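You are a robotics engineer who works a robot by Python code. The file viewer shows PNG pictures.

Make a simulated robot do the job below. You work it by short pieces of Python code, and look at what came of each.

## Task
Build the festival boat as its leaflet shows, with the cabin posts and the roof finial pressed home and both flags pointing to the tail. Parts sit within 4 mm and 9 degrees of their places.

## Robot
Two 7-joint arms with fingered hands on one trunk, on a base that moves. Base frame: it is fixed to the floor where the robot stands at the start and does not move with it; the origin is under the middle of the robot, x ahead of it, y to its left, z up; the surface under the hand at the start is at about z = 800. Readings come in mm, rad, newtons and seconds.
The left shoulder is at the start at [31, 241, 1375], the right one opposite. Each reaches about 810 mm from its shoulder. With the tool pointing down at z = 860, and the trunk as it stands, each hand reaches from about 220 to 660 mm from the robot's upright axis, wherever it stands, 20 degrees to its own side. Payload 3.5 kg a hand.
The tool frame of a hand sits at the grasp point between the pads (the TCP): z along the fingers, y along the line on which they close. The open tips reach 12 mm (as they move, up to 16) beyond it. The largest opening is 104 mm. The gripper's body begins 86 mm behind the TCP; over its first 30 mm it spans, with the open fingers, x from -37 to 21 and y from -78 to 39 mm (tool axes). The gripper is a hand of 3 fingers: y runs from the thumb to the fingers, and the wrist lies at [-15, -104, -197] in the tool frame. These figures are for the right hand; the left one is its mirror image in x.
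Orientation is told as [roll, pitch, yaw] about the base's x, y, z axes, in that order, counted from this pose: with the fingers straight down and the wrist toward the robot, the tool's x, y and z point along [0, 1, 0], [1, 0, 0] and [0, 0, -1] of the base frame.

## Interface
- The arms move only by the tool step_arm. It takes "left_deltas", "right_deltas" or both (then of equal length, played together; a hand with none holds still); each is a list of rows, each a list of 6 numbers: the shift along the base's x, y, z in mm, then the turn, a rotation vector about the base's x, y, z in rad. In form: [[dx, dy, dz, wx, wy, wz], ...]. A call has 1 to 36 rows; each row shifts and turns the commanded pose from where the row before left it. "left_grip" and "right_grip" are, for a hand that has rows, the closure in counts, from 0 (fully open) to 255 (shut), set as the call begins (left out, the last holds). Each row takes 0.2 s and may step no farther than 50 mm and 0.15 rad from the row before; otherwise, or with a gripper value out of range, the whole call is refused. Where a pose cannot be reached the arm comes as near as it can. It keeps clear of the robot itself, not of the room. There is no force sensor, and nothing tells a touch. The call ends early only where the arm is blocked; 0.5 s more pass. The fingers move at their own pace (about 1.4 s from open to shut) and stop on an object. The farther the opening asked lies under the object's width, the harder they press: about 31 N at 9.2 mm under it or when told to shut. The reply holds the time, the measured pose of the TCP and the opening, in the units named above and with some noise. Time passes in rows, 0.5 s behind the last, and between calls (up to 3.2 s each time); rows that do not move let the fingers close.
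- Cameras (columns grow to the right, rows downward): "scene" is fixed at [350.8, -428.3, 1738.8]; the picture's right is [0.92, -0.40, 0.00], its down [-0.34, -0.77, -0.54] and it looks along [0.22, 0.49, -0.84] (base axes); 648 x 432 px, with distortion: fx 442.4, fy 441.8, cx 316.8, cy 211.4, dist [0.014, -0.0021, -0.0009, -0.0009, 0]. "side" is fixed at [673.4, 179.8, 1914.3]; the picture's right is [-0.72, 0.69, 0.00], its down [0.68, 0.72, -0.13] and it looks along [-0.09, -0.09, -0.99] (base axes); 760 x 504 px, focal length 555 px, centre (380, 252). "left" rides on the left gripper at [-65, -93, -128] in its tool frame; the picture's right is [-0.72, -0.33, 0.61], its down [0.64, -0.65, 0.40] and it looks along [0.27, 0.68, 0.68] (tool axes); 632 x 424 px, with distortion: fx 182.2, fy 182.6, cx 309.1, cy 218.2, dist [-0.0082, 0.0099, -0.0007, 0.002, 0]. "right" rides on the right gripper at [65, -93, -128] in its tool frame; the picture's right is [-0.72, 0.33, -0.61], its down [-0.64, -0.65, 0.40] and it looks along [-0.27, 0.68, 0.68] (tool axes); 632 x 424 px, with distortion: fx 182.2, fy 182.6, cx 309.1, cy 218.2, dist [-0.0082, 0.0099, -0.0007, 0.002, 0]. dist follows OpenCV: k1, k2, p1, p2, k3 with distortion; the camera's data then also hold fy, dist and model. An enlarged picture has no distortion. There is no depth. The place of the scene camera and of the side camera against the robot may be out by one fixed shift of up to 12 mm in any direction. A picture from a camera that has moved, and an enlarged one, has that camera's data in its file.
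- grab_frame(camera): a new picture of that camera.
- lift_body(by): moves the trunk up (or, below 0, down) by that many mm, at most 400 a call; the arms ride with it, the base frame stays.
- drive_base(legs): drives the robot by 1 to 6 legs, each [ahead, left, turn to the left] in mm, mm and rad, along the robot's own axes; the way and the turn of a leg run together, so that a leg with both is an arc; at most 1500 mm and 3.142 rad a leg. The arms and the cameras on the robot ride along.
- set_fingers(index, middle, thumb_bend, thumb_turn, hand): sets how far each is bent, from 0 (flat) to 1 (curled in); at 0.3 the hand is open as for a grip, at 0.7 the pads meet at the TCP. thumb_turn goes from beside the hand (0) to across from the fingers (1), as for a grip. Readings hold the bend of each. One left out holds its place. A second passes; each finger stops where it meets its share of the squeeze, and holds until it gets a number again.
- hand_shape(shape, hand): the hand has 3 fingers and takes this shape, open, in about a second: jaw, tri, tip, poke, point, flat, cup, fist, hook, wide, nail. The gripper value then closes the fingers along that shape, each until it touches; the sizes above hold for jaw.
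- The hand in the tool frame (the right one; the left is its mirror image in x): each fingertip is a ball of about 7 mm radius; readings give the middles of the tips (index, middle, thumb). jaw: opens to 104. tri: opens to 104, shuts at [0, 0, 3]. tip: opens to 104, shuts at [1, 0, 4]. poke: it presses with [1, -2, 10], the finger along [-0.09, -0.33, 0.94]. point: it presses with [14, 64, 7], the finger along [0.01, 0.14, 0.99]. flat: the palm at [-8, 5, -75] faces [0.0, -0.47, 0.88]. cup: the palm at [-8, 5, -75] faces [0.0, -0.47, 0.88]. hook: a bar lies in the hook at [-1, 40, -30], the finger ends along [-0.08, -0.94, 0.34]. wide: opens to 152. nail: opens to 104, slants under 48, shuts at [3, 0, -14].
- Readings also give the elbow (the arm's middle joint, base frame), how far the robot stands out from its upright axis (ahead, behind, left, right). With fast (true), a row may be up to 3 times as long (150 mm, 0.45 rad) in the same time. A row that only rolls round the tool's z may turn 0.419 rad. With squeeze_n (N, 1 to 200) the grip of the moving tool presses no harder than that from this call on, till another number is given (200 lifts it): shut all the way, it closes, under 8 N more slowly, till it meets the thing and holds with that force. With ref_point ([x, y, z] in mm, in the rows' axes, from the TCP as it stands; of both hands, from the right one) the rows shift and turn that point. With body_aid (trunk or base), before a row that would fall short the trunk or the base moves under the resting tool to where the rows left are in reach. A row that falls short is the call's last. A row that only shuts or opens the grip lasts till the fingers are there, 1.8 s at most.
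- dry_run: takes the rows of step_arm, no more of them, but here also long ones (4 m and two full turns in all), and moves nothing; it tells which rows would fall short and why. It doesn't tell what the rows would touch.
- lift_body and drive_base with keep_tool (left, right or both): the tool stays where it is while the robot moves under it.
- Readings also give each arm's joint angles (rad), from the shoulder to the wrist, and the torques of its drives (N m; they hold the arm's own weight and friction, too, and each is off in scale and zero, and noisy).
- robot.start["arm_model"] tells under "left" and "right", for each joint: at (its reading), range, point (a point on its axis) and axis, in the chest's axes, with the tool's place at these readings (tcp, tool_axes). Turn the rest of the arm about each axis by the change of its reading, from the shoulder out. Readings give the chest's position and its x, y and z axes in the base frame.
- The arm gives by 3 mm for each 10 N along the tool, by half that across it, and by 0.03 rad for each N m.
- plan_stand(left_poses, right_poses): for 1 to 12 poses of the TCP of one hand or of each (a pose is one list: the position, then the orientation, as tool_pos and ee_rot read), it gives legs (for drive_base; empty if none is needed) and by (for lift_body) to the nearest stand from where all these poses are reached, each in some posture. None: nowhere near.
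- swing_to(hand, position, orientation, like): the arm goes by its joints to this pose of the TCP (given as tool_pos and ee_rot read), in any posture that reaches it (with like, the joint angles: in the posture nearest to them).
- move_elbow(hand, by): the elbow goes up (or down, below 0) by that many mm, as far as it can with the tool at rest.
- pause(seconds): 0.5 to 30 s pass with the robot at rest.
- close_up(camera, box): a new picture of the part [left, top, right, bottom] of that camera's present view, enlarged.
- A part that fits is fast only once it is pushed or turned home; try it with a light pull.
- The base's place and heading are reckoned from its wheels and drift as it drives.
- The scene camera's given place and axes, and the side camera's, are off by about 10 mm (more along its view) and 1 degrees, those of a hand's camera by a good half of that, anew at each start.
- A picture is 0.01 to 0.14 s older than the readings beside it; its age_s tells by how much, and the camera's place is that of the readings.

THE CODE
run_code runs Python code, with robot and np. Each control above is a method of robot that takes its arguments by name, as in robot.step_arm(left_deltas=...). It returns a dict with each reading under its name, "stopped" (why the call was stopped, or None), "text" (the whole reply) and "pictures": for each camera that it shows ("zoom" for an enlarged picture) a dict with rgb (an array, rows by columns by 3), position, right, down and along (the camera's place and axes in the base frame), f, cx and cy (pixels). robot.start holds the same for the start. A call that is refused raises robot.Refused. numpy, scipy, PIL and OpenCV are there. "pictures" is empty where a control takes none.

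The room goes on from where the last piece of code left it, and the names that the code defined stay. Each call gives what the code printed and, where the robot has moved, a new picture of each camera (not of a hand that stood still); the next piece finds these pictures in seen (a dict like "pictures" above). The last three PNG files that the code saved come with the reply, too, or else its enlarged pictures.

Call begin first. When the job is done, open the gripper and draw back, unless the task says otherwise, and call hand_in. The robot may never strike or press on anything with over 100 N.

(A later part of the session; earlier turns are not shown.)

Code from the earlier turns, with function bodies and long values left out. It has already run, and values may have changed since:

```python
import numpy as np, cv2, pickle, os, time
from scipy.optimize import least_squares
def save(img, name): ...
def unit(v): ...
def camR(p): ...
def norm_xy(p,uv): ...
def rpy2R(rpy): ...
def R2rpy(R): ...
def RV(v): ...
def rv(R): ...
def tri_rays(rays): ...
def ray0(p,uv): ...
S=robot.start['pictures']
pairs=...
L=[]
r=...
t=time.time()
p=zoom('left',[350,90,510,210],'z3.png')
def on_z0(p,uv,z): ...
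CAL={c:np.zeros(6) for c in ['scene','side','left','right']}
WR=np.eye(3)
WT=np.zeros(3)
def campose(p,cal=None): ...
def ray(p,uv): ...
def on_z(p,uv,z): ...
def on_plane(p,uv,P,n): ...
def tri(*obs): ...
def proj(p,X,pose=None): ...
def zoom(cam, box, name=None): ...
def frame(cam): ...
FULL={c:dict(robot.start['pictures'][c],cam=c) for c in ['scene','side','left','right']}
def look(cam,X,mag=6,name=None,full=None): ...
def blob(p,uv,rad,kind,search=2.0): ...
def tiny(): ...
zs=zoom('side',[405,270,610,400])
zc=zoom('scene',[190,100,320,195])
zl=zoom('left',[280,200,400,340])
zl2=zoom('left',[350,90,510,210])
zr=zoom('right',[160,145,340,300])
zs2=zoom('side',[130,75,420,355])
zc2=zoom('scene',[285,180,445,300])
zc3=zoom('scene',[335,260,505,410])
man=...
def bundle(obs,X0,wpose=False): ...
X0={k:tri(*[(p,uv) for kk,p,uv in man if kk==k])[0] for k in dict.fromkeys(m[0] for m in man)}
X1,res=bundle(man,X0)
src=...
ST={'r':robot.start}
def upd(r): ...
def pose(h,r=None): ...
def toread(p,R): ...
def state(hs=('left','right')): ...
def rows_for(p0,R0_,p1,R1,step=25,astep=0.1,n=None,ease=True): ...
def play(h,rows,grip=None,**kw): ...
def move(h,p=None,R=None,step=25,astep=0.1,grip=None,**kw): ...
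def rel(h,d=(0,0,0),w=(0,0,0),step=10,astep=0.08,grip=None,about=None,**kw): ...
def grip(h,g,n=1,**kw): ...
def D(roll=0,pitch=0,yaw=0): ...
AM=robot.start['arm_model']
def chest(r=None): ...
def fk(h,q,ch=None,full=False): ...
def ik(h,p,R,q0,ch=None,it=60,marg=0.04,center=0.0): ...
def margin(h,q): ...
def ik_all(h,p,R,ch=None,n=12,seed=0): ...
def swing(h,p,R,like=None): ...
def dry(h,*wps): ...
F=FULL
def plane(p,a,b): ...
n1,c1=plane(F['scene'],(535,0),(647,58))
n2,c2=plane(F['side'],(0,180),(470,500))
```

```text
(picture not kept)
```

```python
FEAT={k:(X1[k],4.3,'hole') for k in pairs}
for k in ['bow','stern']: FEAT[k]=(X1[k],5.8,'hole')
for k in ['r1','r2','r3','r4']: FEAT[k]=(X1[k],3.8,'hole')
for k in ['fore','main']: FEAT[k]=(X1[k],4.9,'hole')
for k in ['p1','p2','p3','p4']: FEAT[k]=(X1[k],3.6,'hole')
dots={'O':[(305,109),(314,117),(325,124),(282,139),(292,146),(302,154)],'PA':[(260,222),(268,229),(276,236),(238,246),(246,254),(254,261)],
'YA':[(328,188),(336,184),(344,180),(341,211),(348,206),(356,202)],'YB':[(337,356),(331,364),(325,372),(357,372),(352,379),(347,388)],'PB':[(523,297),(534,300),(544,303),(514,328),(525,332),(536,335)]}
for s,L in dots.items():
    for i,uv in enumerate(L): FEAT[s+str(i)]=(on_z(zs2,uv,815),2.6,'dot')
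OBS=[]
def gather(cam,mag,keys=None,search=1.6,maxt=8):
    f=FULL[cam] if cam in('scene','side') else frame(cam); H,W=f['rgb'].shape[:2]; o,R=campose(f); out=[]
    todo=[k for k in (keys or FEAT) if (FEAT[k][0]-o)@R[:,2]>50]
    uv={k:proj(f,FEAT[k][0]) for k in todo}; todo=[k for k in todo if 10<uv[k][0]<W-10 and 10<uv[k][1]<H-10]
    w,h=W/mag,H/mag; nt=0
    while todo and nt<maxt:
        U=np.array([uv[k] for k in todo]); best=None
        for a in U[:,0]:
            for b in U[:,1]:
                m=(U[:,0]>=a)&(U[:,0]<=a+w*0.8)&(U[:,1]>=b)&(U[:,1]<=b+h*0.75)
                if best is None or m.sum()>best.sum(): best=m
        c=(U[best].min(0)+U[best].max(0))/2; c=np.clip(c,[w/2,h/2],[W-w/2,H-h/2])
        p=zoom(cam,[c[0]-w/2,c[1]-h/2,c[0]+w/2,c[1]+h/2]); nt+=1
        for k in [k for k,b in zip(todo,best) if b]:
            X,rad,kind=FEAT[k]; Y=(X-o)@R; d=unit(X-o); r=rad*p['f']/Y[2]*np.sqrt(abs(d[2]))/np.sqrt(d@R[:,2])
            b=blob(p,proj(p,X),r,kind,search)
            if b is not None: out.append((k,p,b))
        todo=[k for k,b in zip(todo,best) if not b]
    return out
for cam in ['side','scene']:
    o=gather(cam,5); OBS+=o; print(cam,len(o))
for cam in ['left','right']:
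    o=gather(cam,4); OBS+=o; print(cam,len(o))
def rebundle():
    global OBS
    for it in range(2):
        ks=[k for k in FEAT if sum(o[0]==k for o in OBS)>=2]; ob=[o for o in OBS if o[0] in ks]
        X,res=bundle(ob,{k:FEAT[k][0] for k in ks}); e=np.linalg.norm(res,axis=1)
        bad=[id(o) for o,x in zip(ob,e) if x>max(2.0,5*np.median(e))]
        if not bad: break
        OBS=[o for o in OBS if id(o) not in bad]; print('dropped',len(bad))
    for k in ks: FEAT[k]=(X[k],)+FEAT[k][1:]
    print('n',len(ob),'rms',res.std(),'max',e.max())
    for c in CAL: print(c,np.degrees(CAL[c][:3]),CAL[c][3:], 'rms %.2f'%res[[o[1]['cam']==c for o in ob]].std())
    return ob,res
rebundle()
move('right',[470,-120,1000],D(0,0,0)); move('left',[400,330,1010],D(0,0,0)); state()
for cam in ['left','right']:
    o=gather(cam,3,search=2); OBS+=o; print(cam,len(o))
rebundle();tiny()
```

```text
side 38
scene 42
left 37
right 34
n 151 rms 0.05920568387281113 max 0.6218073282094995
scene [-0.41  0.8   0.57] [-3.92 -5.09  8.8 ] rms 0.08
side [ 0.08 -0.36 -0.06] [ 4.32  1.77 -2.72] rms 0.05
left [-0.02  0.15  0.55] [1.35 2.73 1.57] rms 0.04
right [ 0.47 -0.27 -0.25] [ 4.44 -0.38 -0.54] rms 0.06
move off by [-0.7 -0.7 -3.1] deg 0.2
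left [ 400.2  330.4 1010. ] rpy [0. 0. 0.] w 103.6 jaw q [-0.06  0.66 -0.01  2.14  0.48 -1.31  0.36] tips [[-5.4, 58.3, 2.9], [10.0, 58.9, 3.7], [0.0, -59.1, 2.6]]
right [ 469.6 -119.1  999.6] rpy [0.   0.   0.06] w 103.5 jaw q [ 0.37  0.22 -0.57  1.86  0.01 -1.49  0.61] tips [[5.3, 58.0, 2.2], [-11.2, 59.0, 3.3], [0.1, -58.4, 2.8]]
base [3.5, -3.0, -0.002] chest [11.1, 1.1, 1375.8] trunk [-469.0, 285.0]
left 22
right 19
dropped 1
n 191 rms 0.11552841252575169 max 0.735596180266689
scene [-0.06  0.99  0.36] [-4.09 -1.86  7.01] rms 0.11
side [-0.28 -0.4  -0.1 ] [ 2.95 -0.34 -8.09] rms 0.07
left [ 0.16 -0.35  0.52] [1.71 2.93 1.42] rms 0.14
right [ 0.84 -0.09 -0.09] [ 3.71 -1.    0.06] rms 0.12
at 8 s; pictures: scene, right, left, side, t.png
```

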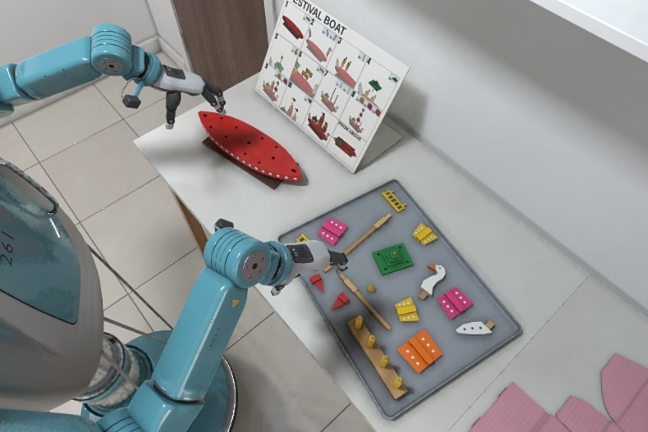

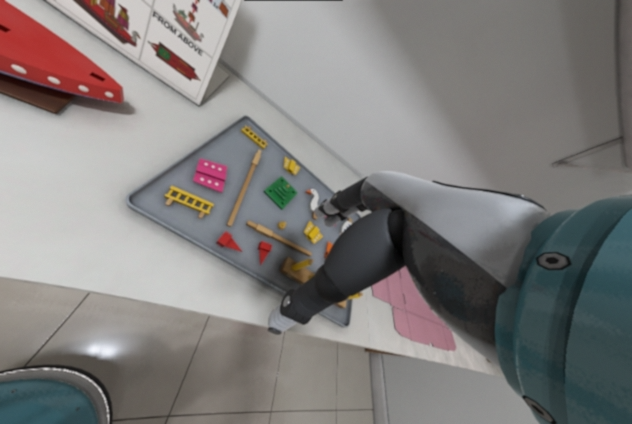

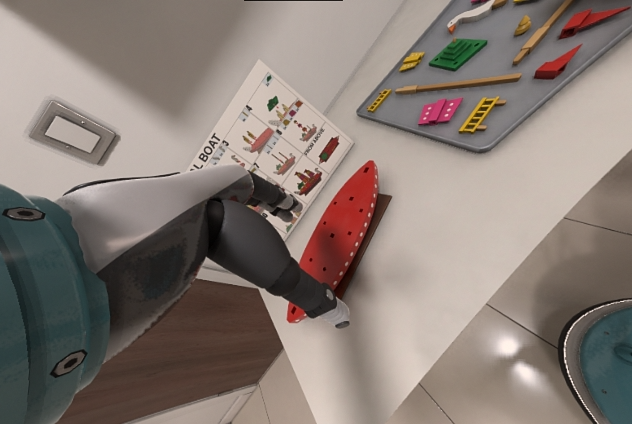

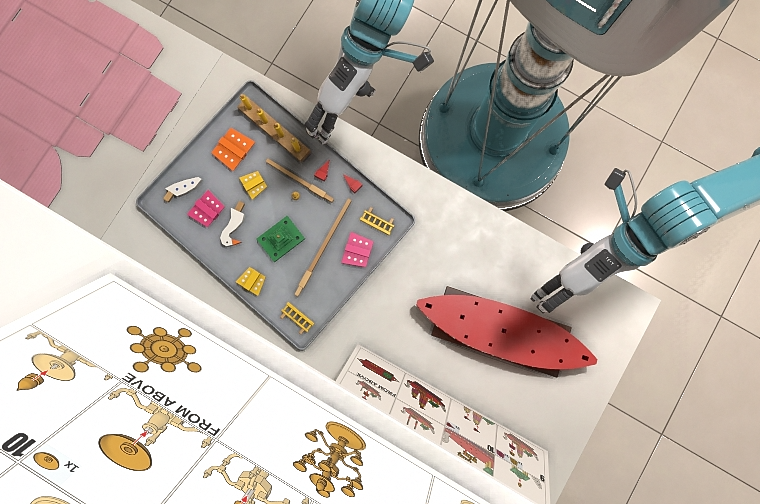

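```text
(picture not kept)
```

```python
src=r'''
def settle(t=0.5): return upd(robot.pause(seconds=t))
def move(h,p=None,R=None,step=25,astep=0.1,grip=None,hold=2,**kw):
    p0,R_=pose(h); p=p0 if p is None else np.asarray(p,float); R=R_ if R is None else R
    r=play(h,rows_for(p0,R_,p,R,step,astep)+[[0]*6]*hold,grip,**kw)
    p1,R1=pose(h); e=np.linalg.norm(p1-p); a=np.degrees(np.linalg.norm(rv(R1@R.T)))
    if e>2.5 or a>1.5: print('move off by',p1-p,'deg %.1f'%a)
    return r
'''
open('tb3.py','w').write(src); exec(src)
CT=[]
def calpose(h,p,R):
    r=dry(h,(p,R))
    if 'every row is in reach' not in r['text']: return
    move(h,p,R); settle(1.0)
    o=gather(h,3,search=2.2,maxt=5)
    global OBS
    OBS+=o
    if o:
        P,T=pose(h); f=o[0][1]; CT.append((h,f,P,T,ST['r']))
        print(h,len(o),'cam in tool',T.T@(f['position']-P),np.degrees(rv(T.T@camR(f))), 'fk-read',fk(h,ST['r'][h+'_joint angles'])[0]-P)
calpose('right',[560,-230,1000],D(0,0,40))
calpose('right',[580,-120,980],D(0,-30,-30))
calpose('right',[560,-60,1000],D(-25,0,0))
calpose('left',[450,330,1010],D(0,0,-40))
calpose('left',[450,300,1020],D(0,-25,30))
calpose('left',[480,230,1020],D(25,-10,-10))
rebundle();tiny()
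```

```text
every row is in reach
right fingertips at the last pose, as now bent (base frame): [[601.0, -188.0, 997.0], [613.0, -201.0, 996.0], [516.0, -268.0, 998.0]]
right 5 cam in tool [  64.7   -92.51 -126.88] [-39.    48.05 134.55] fk-read [1.49 2.35 0.27]
every row is in reach
right fingertips at the last pose, as now bent (base frame): [[629.0, -140.0, 1005.0], [622.0, -155.0, 1005.0], [538.0, -94.0, 948.0]]
right 6 cam in tool [  64.63  -93.62 -128.32] [-38.67  47.99 134.58] fk-read [0.47 1.89 0.3 ]
every row is in reach
right fingertips at the last pose, as now bent (base frame): [[618.0, -55.0, 994.0], [619.0, -71.0, 1001.0], [501.0, -59.0, 998.0]]
right 27 cam in tool [  65.31  -93.69 -128.34] [-38.78  47.89 134.41] fk-read [0.95 0.02 0.22]
every row is in reach
left fingertips at the last pose, as now bent (base frame): [[491.0, 288.0, 1005.0], [503.0, 300.0, 1004.0], [406.0, 367.0, 1006.0]]
left 19 cam in tool [ -65.48  -91.64 -127.8 ] [ -38.88  -47.96 -134.31] fk-read [ 0.8  -0.4   0.18]
every row is in reach
left fingertips at the last pose, as now bent (base frame): [[498.0, 321.0, 1041.0], [491.0, 336.0, 1040.0], [403.0, 273.0, 992.0]]
left 10 cam in tool [ -64.4   -93.31 -128.33] [ -38.91  -47.83 -134.39] fk-read [-1.05  0.1   1.04]
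every row is in reach
left fingertips at the last pose, as now bent (base frame): [[535.0, 215.0, 1026.0], [538.0, 231.0, 1032.0], [422.0, 240.0, 1009.0]]
left 22 cam in tool [ -63.29  -92.85 -129.35] [ -38.75  -47.88 -134.26] fk-read [0.15 0.87 2.17]
dropped 4
n 276 rms 0.7437872003896376 max 3.34854250258657
scene [-0.76  0.83  0.41] [ -5.75 -11.5    2.65] rms 0.37
side [-0.59 -1.35 -0.35] [ 24.24 -10.54  -1.66] rms 0.30
left [ 0.18 -0.36  0.58] [5.72 5.51 0.63] rms 0.89
right [ 0.82 -0.3  -0.29] [ 3.31  2.93 -0.7 ] rms 0.82
at 29 s; pictures: scene, right, left, side, t.png
```

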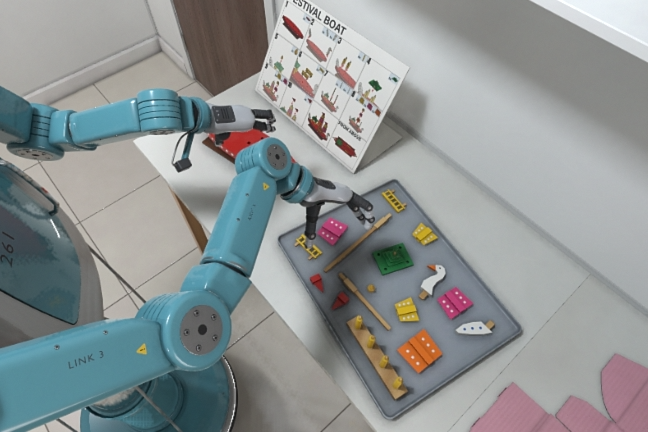

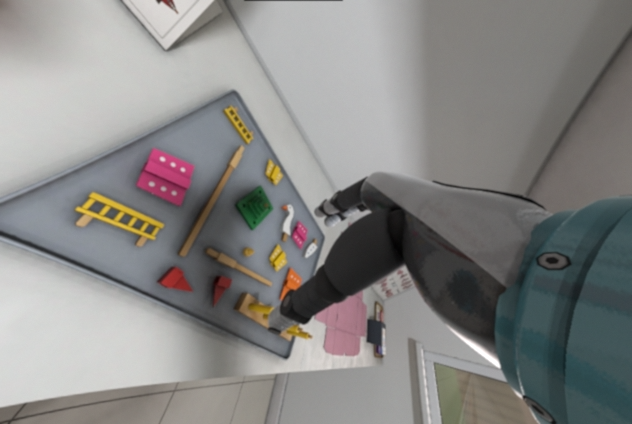

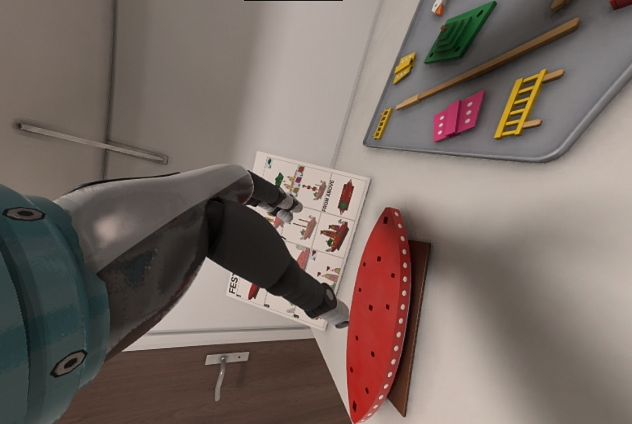

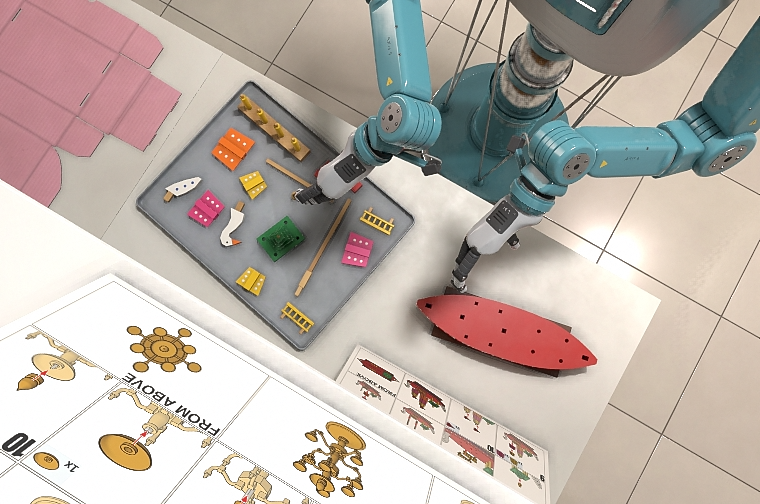

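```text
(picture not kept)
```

```python
def vkey(p): return (p['cam'],)+tuple(np.round(p['position'],1))
def bundle2(obs,X0):
    from scipy.sparse import lil_matrix
    names=list(X0); cams=['scene','side','left','right']
    views=list(dict.fromkeys(vkey(p) for k,p,uv in obs)); vi={v:i for i,v in enumerate(views)}
    vp={vkey(p):p for k,p,uv in obs}; base=[(np.array(vp[v]['position'],float),camR(vp[v]),cams.index(v[0])) for v in views]
    N=np.array([norm_xy(p,uv)[0] for k,p,uv in obs]); idx={k:i for i,k in enumerate(names)}
    I=np.array([idx[o[0]] for o in obs]); V=np.array([vi[vkey(o[1])] for o in obs]); nv=len(views)
    holes=[idx[k] for k in pairs]
    def poses(x):
        O=[];Rs=[]
        for j,(o,R,ci) in enumerate(base):
            c=x[6*ci:6*ci+6]; d=x[24+6*j:30+6*j]; O.append(o+R@c[3:]+d[3:]); Rs.append(RV(d[:3])@R@RV(c[:3]))
        return np.array(O),np.array(Rs)
    sg=np.array([[0.002]*3+[0.8]*3 if b[2]>1 else [1e-5]*3+[1e-2]*3 for b in base])
    def f(x):
        X=x[24+6*nv:].reshape(-1,3); O,Rs=poses(x); Y=np.einsum('ni,nij->nj',X[I]-O[V],Rs[V])
        out=[((Y[:,:2]-N*Y[:,2:])/0.15).ravel()]
        for i,c in enumerate(cams):
            s=(0.015,12) if i<2 else (0.008,4)
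            out+=[x[6*i:6*i+3]/s[0],x[6*i+3:6*i+6]/s[1]]
        out+=[(x[24:24+6*nv].reshape(-1,6)/sg).ravel(),(X[holes,2]-X[holes,2].mean())/0.1]
        return np.concatenate(out)
    x0=np.r_[np.concatenate([CAL[c] for c in cams]),np.zeros(6*nv),np.concatenate([X0[k] for k in names])]
    s=least_squares(f,x0,x_scale='jac',loss='soft_l1',f_scale=2.0,max_nfev=60)
    for i,c in enumerate(cams): CAL[c]=s.x[6*i:6*i+6]
    X=s.x[24+6*nv:].reshape(-1,3); res=s.fun[:2*len(obs)].reshape(-1,2)*0.15
    cov=np.linalg.pinv(s.jac.T@s.jac); sd=np.sqrt(np.diag(cov))
    print('rms',res.std(),'max',np.abs(res).max())
    for i,c in enumerate(cams): print(c,np.degrees(CAL[c][:3]),CAL[c][3:],'sd',np.degrees(sd[6*i:6*i+3]),sd[6*i+3:6*i+6])
    for j,v in enumerate(views): print(v,(V==j).sum(),np.degrees(s.x[24+6*j:27+6*j]),s.x[27+6*j:30+6*j],'%.2f'%res[V==j].std())
    print('sd of point',sd[24+6*nv:27+6*nv])
    for i,k in enumerate(names): FEAT[k]=(X[i],)+FEAT[k][1:]
    return res
res=bundle2(OBS,{k:FEAT[k][0] for k in FEAT})
for k in FEAT: print(k,FEAT[k][0],sum(o[0]==k for o in OBS),end=' | ')
tiny()
```

```text
rms 0.4437214199195284 max 6.477326234717111
scene [-0.35  0.6   0.48] [-2.87 -5.4   9.4 ] sd [0.1  0.09 0.11] [1.75 2.14 2.52]
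side [-0.14 -0.41 -0.31] [ 7.72 -3.11 -0.99] sd [0.11 0.12 0.12] [2.42 2.19 2.56]
left [-0.17 -0.05  0.55] [ 1.9   1.97 -1.46] sd [0.11 0.1  0.09] [1.06 1.22 1.27]
right [ 0.61 -0.45 -0.39] [ 4.79  0.79 -1.99] sd [0.12 0.1  0.11] [1.41 1.14 1.05]
('side', np.float64(673.4), np.float64(179.8), np.float64(1914.3)) 38 [-0. -0.  0.] [-0.  0.  0.] 0.08
('scene', np.float64(350.8), np.float64(-428.3), np.float64(1738.8)) 42 [-0. -0. -0.] [ 0.  0. -0.] 0.11
('left', np.float64(287.9), np.float64(165.9), np.float64(1271.1)) 37 [0.01 0.05 0.03] [ 0.46  0.22 -0.98] 0.08
('right', np.float64(330.3), np.float64(-41.3), np.float64(1268.1)) 34 [ 0.14 -0.02 -0.05] [ 0.89 -0.11 -0.13] 0.07
('left', np.float64(308.0), np.float64(266.2), np.float64(1139.6)) 22 [0.09 0.05 0.13] [-0.88 -2.   -0.24] 0.15
('right', np.float64(376.9), np.float64(-53.7), np.float64(1126.8)) 18 [0.07 0.06 0.01] [-0.31  0.6   0.92] 0.09
('right', np.float64(446.8), np.float64(-240.4), np.float64(1129.0)) 3 [-0.01 -0.08  0.09] [-0.29  0.43  0.39] 0.07
('right', np.float64(487.9), np.float64(8.5), np.float64(1041.3)) 6 [-0.06  0.19  0.02] [-2.71 -0.66 -0.51] 2.45
('right', np.float64(466.8), np.float64(55.2), np.float64(1088.6)) 27 [-0.02 -0.12 -0.03] [ 0.49 -0.27 -1.08] 0.07
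('left', np.float64(340.2), np.float64(339.9), np.float64(1137.9)) 19 [-0.43 -0.   -0.34] [-0.07  3.67 -0.31] 0.68
('left', np.float64(361.3), np.float64(174.9), np.float64(1095.0)) 10 [ 0.01 -0.   -0.05] [ 0.14 -0.9   1.19] 0.05
('left', np.float64(354.7), np.float64(136.9), np.float64(1092.6)) 20 [ 0.09 -0.    0.13] [1.3  0.3  0.91] 0.05
sd of point [1.06 0.94 1.55]
bow [581.54 218.71 854.36] 9 | stern [435.23 490.58 854.31] 6 | fore [549.92 277.49 854.34] 9 | main [510.75 350.38 854.3 ] 8 | p1 [463.53 396.09 854.31] 5 | p2 [437.55 444.27 854.34] 5 | p3 [472.66 463.05 854.37] 4 | p4 [498.65 415.14 854.31] 6 | r1 [512.55 277.74 854.24] 8 | r2 [489.85 319.84 854.27] 8 | r3 [570.39 308.93 854.35] 8 | r4 [547.75 351.01 854.37] 8 | O0 [ 630.49 -306.42  816.42] 5 | O1 [ 627.62 -291.7   816.33] 5 | O2 [ 624.78 -277.05  816.36] 4 | O3 [ 672.17 -298.14  816.35] 6 | O4 [ 669.34 -283.48  816.25] 6 | O5 [ 666.33 -268.76  816.39] 5 | PA0 [ 754.55 -242.41  816.47] 6 | PA1 [ 752.73 -230.12  816.42] 6 | PA2 [ 750.77 -217.71  816.58] 5 | PA3 [ 791.04 -237.01  816.75] 4 | PA4 [ 789.33 -224.72  816.47] 6 | PA5 [ 787.34 -212.4   816.65] 5 | YA0 [ 672.48 -218.16  816.43] 6 | YA1 [ 662.77 -216.13  816.43] 6 | YA2 [ 652.99 -214.12  816.42] 6 | YA3 [ 678.62 -188.78  816.57] 6 | YA4 [ 668.82 -186.74  816.58] 6 | YA5 [ 659.06 -184.79  816.46] 6 | YB0 [793.35 -73.67 817.16] 8 | YB1 [802.95 -70.97 817.06] 7 | YB2 [812.71 -68.51 816.92] 9 | YB3 [785.89 -44.75 816.66] 6 | YB4 [795.39 -42.06 816.75] 8 | YB5 [805.15 -39.53 816.67] 7 | PB0 [596.01  24.   816.66] 8 | PB1 [589.75  34.76 816.66] 8 | PB2 [583.64  45.47 816.49] 8 | PB3 [627.99  42.45 816.75] 8 | PB4 [621.73  53.22 816.8 ] 8 | PB5 [615.51  64.01 816.74] 8 |
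at 29 s; pictures: t.png
```

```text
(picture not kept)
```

```python
e=np.linalg.norm(res,axis=1)
OBS=[o for o,x in zip(OBS,e) if x<0.6 and vkey(o[1])[1] not in (487.9,340.2)]
res=bundle2(OBS,{k:FEAT[k][0] for k in FEAT})
for k in list(pairs)+['O0','YB0','PB0']: print(k,FEAT[k][0],end=' | ')
d=lambda a,b: np.linalg.norm(FEAT[a][0]-FEAT[b][0])
print([round(d(*x),2) for x in [('bow','stern'),('fore','main'),('p1','p2'),('p1','p4'),('r1','r2'),('r1','r3'),('bow','fore')]])
# bring the hands where they can see each other
move('left',[430,170,1080],D(0,0,0)); move('right',[470,-80,1060],D(0,0,0))
for sh in ['jaw']:
    grip('right',200); 
p=look('left',pose('right')[0]+[0,0,30],4,'z1.png')
upd(robot.hand_shape(shape='nail',hand='right')); grip('right',190); state('right')
p=look('left',pose('right')[0]+[0,0,30],4,'z2.png')
p=look('right',pose('right')[0]+[0,0,10],3,'z3.png')
```

```text
rms 0.06725649673427166 max 0.3595405885868672
scene [-0.29  0.58  0.68] [-3.05 -3.37 11.45] sd [0.1  0.09 0.12] [1.96 2.21 2.61]
side [ 0.09 -0.12 -0.11] [ 3.18  2.84 -0.94] sd [0.11 0.12 0.14] [2.51 2.24 2.64]
left [-0.22  0.12  0.69] [1.82 3.87 1.06] sd [0.12 0.11 0.1 ] [1.18 1.36 1.37]
right [ 0.38 -0.47 -0.29] [ 1.74 -0.4  -1.04] sd [0.12 0.1  0.12] [1.45 1.24 1.3 ]
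('side', np.float64(673.4), np.float64(179.8), np.float64(1914.3)) 38 [-0. -0.  0.] [-0.  0.  0.] 0.04
('scene', np.float64(350.8), np.float64(-428.3), np.float64(1738.8)) 41 [-0.  0. -0.] [ 0.  0. -0.] 0.05
('left', np.float64(287.9), np.float64(165.9), np.float64(1271.1)) 37 [ 0.01  0.03 -0.02] [ 0.32  1.15 -0.23] 0.07
('right', np.float64(330.3), np.float64(-41.3), np.float64(1268.1)) 34 [ 0.11 -0.01 -0.04] [ 0.54 -0.54 -0.04] 0.06
('left', np.float64(308.0), np.float64(266.2), np.float64(1139.6)) 22 [0.04 0.04 0.06] [-0.94 -0.45  0.  ] 0.12
('right', np.float64(376.9), np.float64(-53.7), np.float64(1126.8)) 18 [0.03 0.06 0.02] [-1.04 -0.09  0.57] 0.08
('right', np.float64(446.8), np.float64(-240.4), np.float64(1129.0)) 3 [-0.03 -0.06  0.03] [-0.03  0.18  0.16] 0.04
('right', np.float64(466.8), np.float64(55.2), np.float64(1088.6)) 27 [-0.05 -0.01  0.02] [ 0.28  0.13 -0.78] 0.07
('left', np.float64(361.3), np.float64(174.9), np.float64(1095.0)) 10 [ 0.01 -0.   -0.08] [ 0.3  -0.62  0.59] 0.04
('left', np.float64(354.7), np.float64(136.9), np.float64(1092.6)) 20 [-0.   -0.04  0.01] [ 0.32  0.32 -0.26] 0.05
sd of point [1.19 1.15 1.52]
bow [582.21 220.83 850.14] | stern [436.23 494.47 850.1 ] | fore [550.71 279.95 850.11] | main [511.61 353.25 850.11] | p1 [464.34 399.35 850.13] | p2 [438.37 447.95 850.12] | p3 [473.69 466.77 850.11] | p4 [499.61 418.2  850.14] | r1 [513.2  280.31 850.09] | r2 [490.54 322.65 850.13] | r3 [571.33 311.42 850.11] | r4 [548.75 353.76 850.13] | O0 [ 629.17 -305.99  812.68] | YB0 [793.12 -73.3  812.9 ] | PB0 [595.75  25.31 812.72] | [np.float64(310.14), np.float64(83.07), np.float64(55.1), np.float64(39.99), np.float64(48.03), np.float64(65.93), np.float64(66.99)]
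move off by [-1.5  0.   2.8] deg 0.3
move off by [-2.7  0.4 -1.6] deg 0.2
right [ 467.4  -79.6 1058.5] rpy [-0.11 -0.11  0.17] w 25.7 nail q [ 0.65  0.29 -0.83  1.91  0.17 -1.67  0.87] tips [[1.9, 18.7, -14.5], [-8.9, -4.0, -47.0], [0.8, -20.5, -14.6]]
base [3.5, -3.0, -0.002] chest [11.4, 0.5, 1375.7] trunk [-469.0, 285.0]
at 37 s; pictures: scene, right, left, side, z1.png, z2.png, z3.png
```

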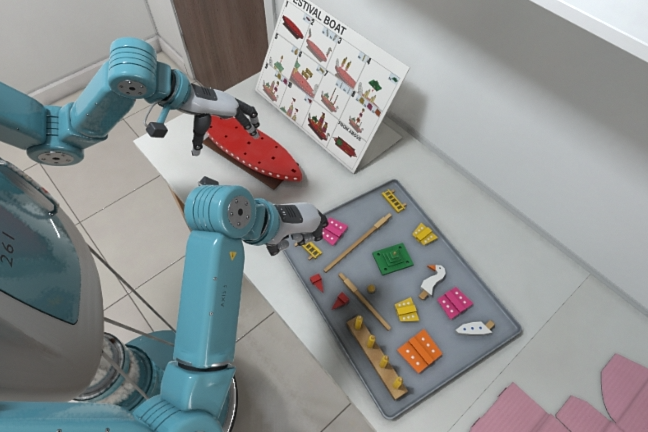

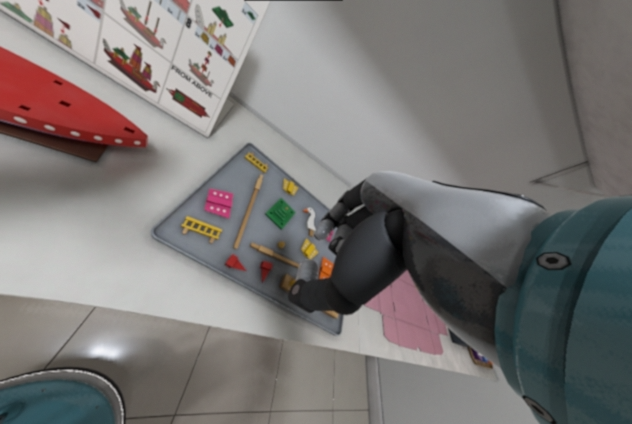

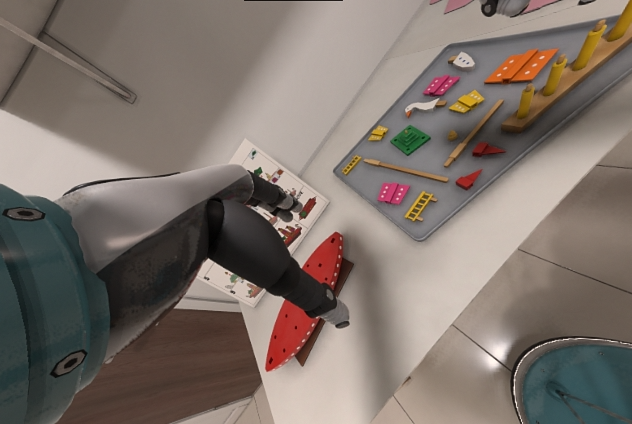

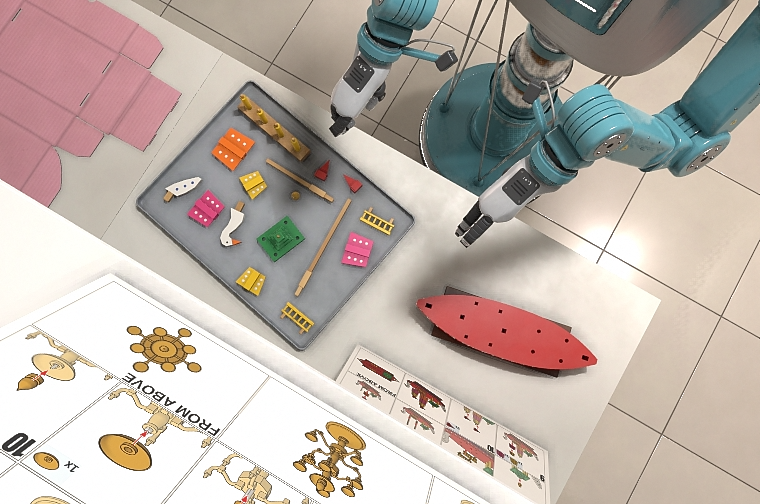

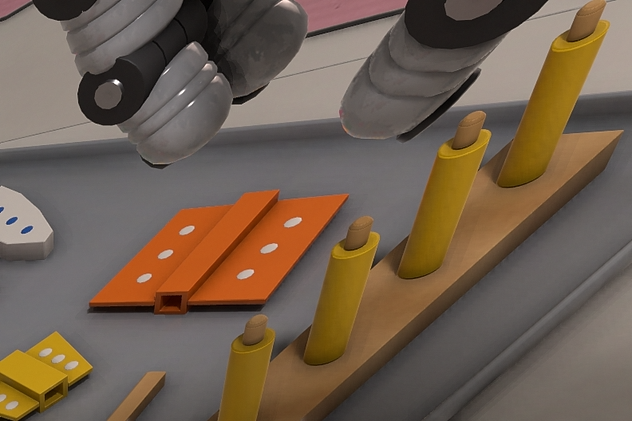

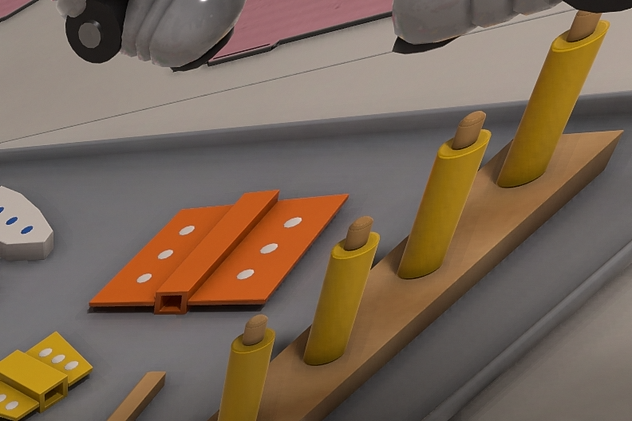

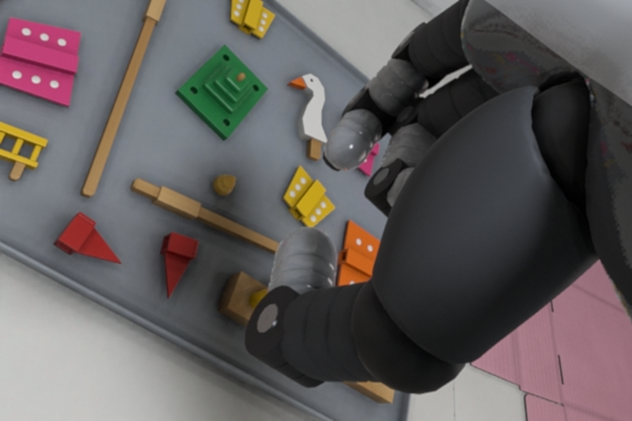

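```python
src=r'''
def ortho(ps,O,ex,ey,w,h,s):
    "picture of the plane O+x*ex+y*ey; x right, y down; s px per mm"
    xs,ys=np.meshgrid(np.arange(int(w*s))/s,np.arange(int(h*s))/s)
    X=np.asarray(O)+xs.reshape(-1,1)*np.asarray(ex)+ys.reshape(-1,1)*np.asarray(ey); out=np.zeros(xs.shape+(3,),np.uint8)
    for p in (ps if isinstance(ps,list) else [ps]):
        uv=proj(p,X).reshape(xs.shape+(2,)).astype(np.float32); H,W=p['rgb'].shape[:2]
        m=(uv[...,0]>1)&(uv[...,0]<W-2)&(uv[...,1]>1)&(uv[...,1]<H-2)
        out[m]=cv2.remap(np.ascontiguousarray(p['rgb']),uv[...,0],uv[...,1],cv2.INTER_CUBIC)[m]
    return out
'''
open('tb4.py','w').write(src); exec(src)
pickle.dump(dict(CAL=CAL,FEAT=FEAT),open('cal.pkl','wb'))
F=FULL
BR=tri((F['scene'],(353,173)),(F['side'],(359,346)))[0]; BL=tri((F['scene'],(256,90)),(F['side'],(547,447)))[0]; TR=tri((F['scene'],(408,67)),(F['right'],(255,33)))[0]
print(BR,BL,TR)
ex=unit(BR-BL); ey=unit(BR-TR); ey=unit(ey-ex*(ey@ex)); Wd=np.linalg.norm(BR-BL); Hd=np.linalg.norm(BR-TR)
tiles=[zoom('scene',[u,v,u+108,v+72]) for u in (250,310) for v in (0,52,104)]
im=ortho(tiles,BL-ey*Hd,ex,ey,Wd,Hd,3.5)
save(im,'z1.png')
```

```text
[733.91 184.45 801.31] [604.93 569.03 815.69] [ 867.95  221.52 1072.06]
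at 37 s; pictures: z1.png
```

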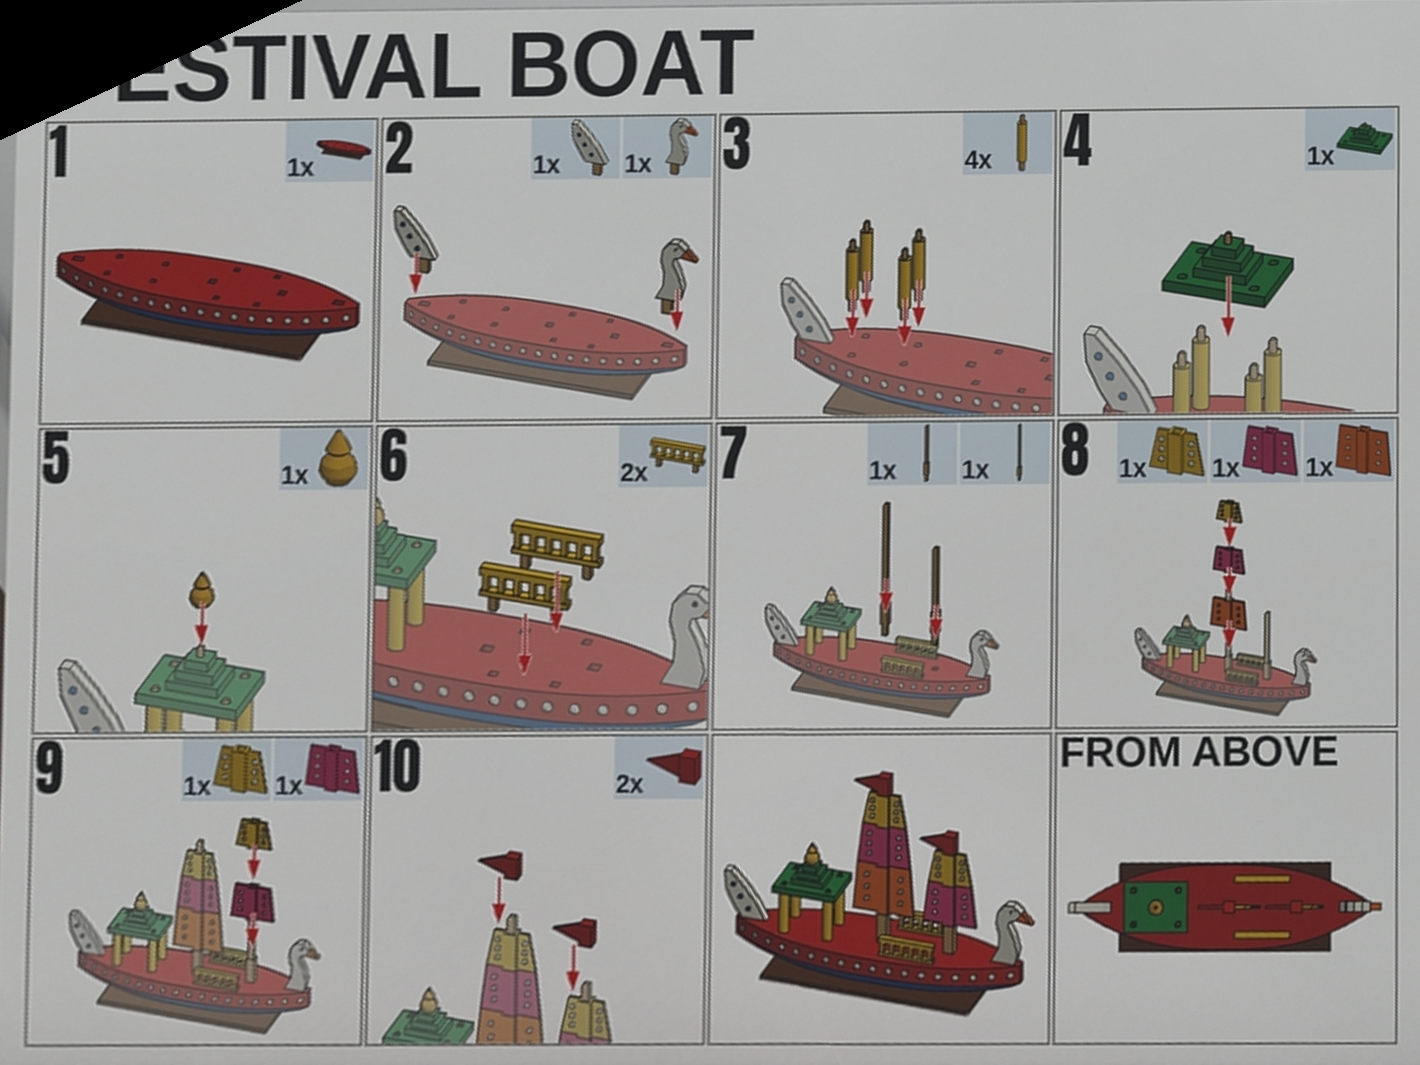

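```python
src=r'''
def partview(p,C,az,w=90,h=90,s=5,grid=10):
    "top view about C, azimuth az pointing up in the picture"
    a=np.radians(az); up=np.array([np.cos(a),np.sin(a),0]); rt=np.array([np.sin(a),-np.cos(a),0])
    im=ortho(p,np.asarray(C,float)-rt*w/2+up*h/2,rt,-up,w,h,s)
    return gridon(im,w,h,s,grid)
def gridon(im,w,h,s,grid=10):
    im=im.copy()
    for x in np.arange(-(w//2//grid)*grid,w/2,grid):
        for y in np.arange(-(h//2//grid)*grid,h/2,grid):
            c=(int(round((x+w/2)*s)),int(round((h/2-y)*s))); cv2.drawMarker(im,c,(0,255,255) if (x or y) else (255,0,0),cv2.MARKER_CROSS,5 if (x or y) else 11,1)
    return im
def cat(ims,ax=1):
    m=max(i.shape[1-ax] for i in ims); out=[]
    for i in ims:
        pad=[(0,0)]*3; pad[1-ax]=(0,m-i.shape[1-ax]); pad[ax]=(0,3); out.append(np.pad(i,pad))
    return np.concatenate(out,ax)
def azv(az): a=np.radians(az); return np.array([np.cos(a),np.sin(a),0])
def azof(v): return np.degrees(np.arctan2(v[1],v[0]))
'''
open('tb5.py','w').write(src); exec(src)
ims=[];SAIL={}
for s,sg in [('O',-1),('PB',1),('PA',1),('YA',1),('YB',-1)]:
    P=np.array([FEAT[s+str(i)][0] for i in range(6)]); C=P.mean(0); u=sg*unit(P[2]+P[5]-P[0]-P[3]); az=azof(u); SAIL[s]=(C,az)
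    print(s,C,az,'dot pitch',np.linalg.norm(P[2]-P[0])/2,'across',np.linalg.norm(P[1]-P[4]))
    p=look('side',C,6); ims.append(partview(p,C-[0,0,0.7],az,80,70,5))
save(cat([cat(ims[:3]),cat(ims[3:])],0),'z1.png')
```

```text
O [ 647.16 -287.15  812.66] -78.9019660808953 dot pitch 15.00774264517721 across 42.5086230685408
PB [605.6   45.33 812.72] 119.88977528464102 dot pitch 12.476656843202388 across 37.042049607404316
PA [ 770.01 -227.21  812.53] 98.17634927638652 dot pitch 12.504468799217921 across 37.02596713811387
YA [ 664.83 -200.92  812.65] 168.21288410224508 dot pitch 9.973130958935844 across 30.072925807000207
YB [799.12 -56.12 812.57] -164.75943320795173 dot pitch 10.092219249868668 across 29.98690997234456
at 37 s; pictures: z1.png
```

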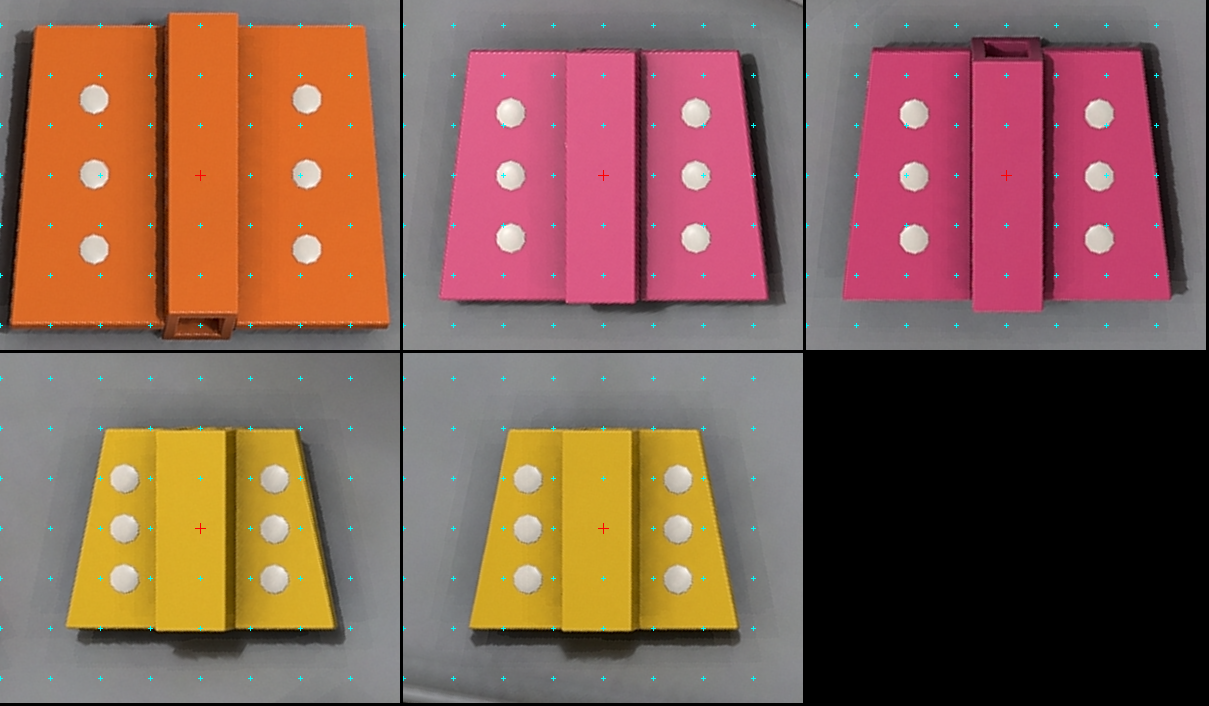

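```python
G={'tail':((182,187),816,189),'head':((232,224),816,20),'railA':((377,222),811,18),'railB':((297,318),811,187),'flagA':((322,170),818,-74),'flagB':((353,184),818,1),'roof':((280,238),810,0),'fin':((296,196),815,0)}
PV={}
ims=[];ims2=[]
for k,(uv,z,az) in G.items():
    C=on_z(F['side'],uv,z); a=look('side',C,6); b=look('scene',C,6); PV[k]=(a,b,C); print(k,C)
    w=100 if k in('tail','head','roof') else 70
    ims.append(partview(a,C,az,80,w,4)); ims2.append(partview(b,C,az,80,w,4))
save(cat([cat([ims[0],ims2[0],ims[1],ims2[1]]),cat([ims[2],ims2[2],ims[3],ims2[3]])],0),'z1.png')
save(cat([cat([ims[4],ims2[4],ims[5],ims2[5]]),cat([ims[6],ims2[6],ims[7],ims2[7]])],0),'z2.png')
```

```text
tail [ 775.64 -294.88  816.  ]
head [ 752.51 -167.81  816.  ]
railA [537.42  29.34 811.  ]
railB [784.67  60.47 811.  ]
flagA [ 545.58 -124.69  818.  ]
flagB [519.79 -59.98 818.  ]
roof [701.7  -81.61 810.  ]
fin [ 620.23 -121.98  815.  ]
at 37 s; pictures: z1.png, z2.png
```

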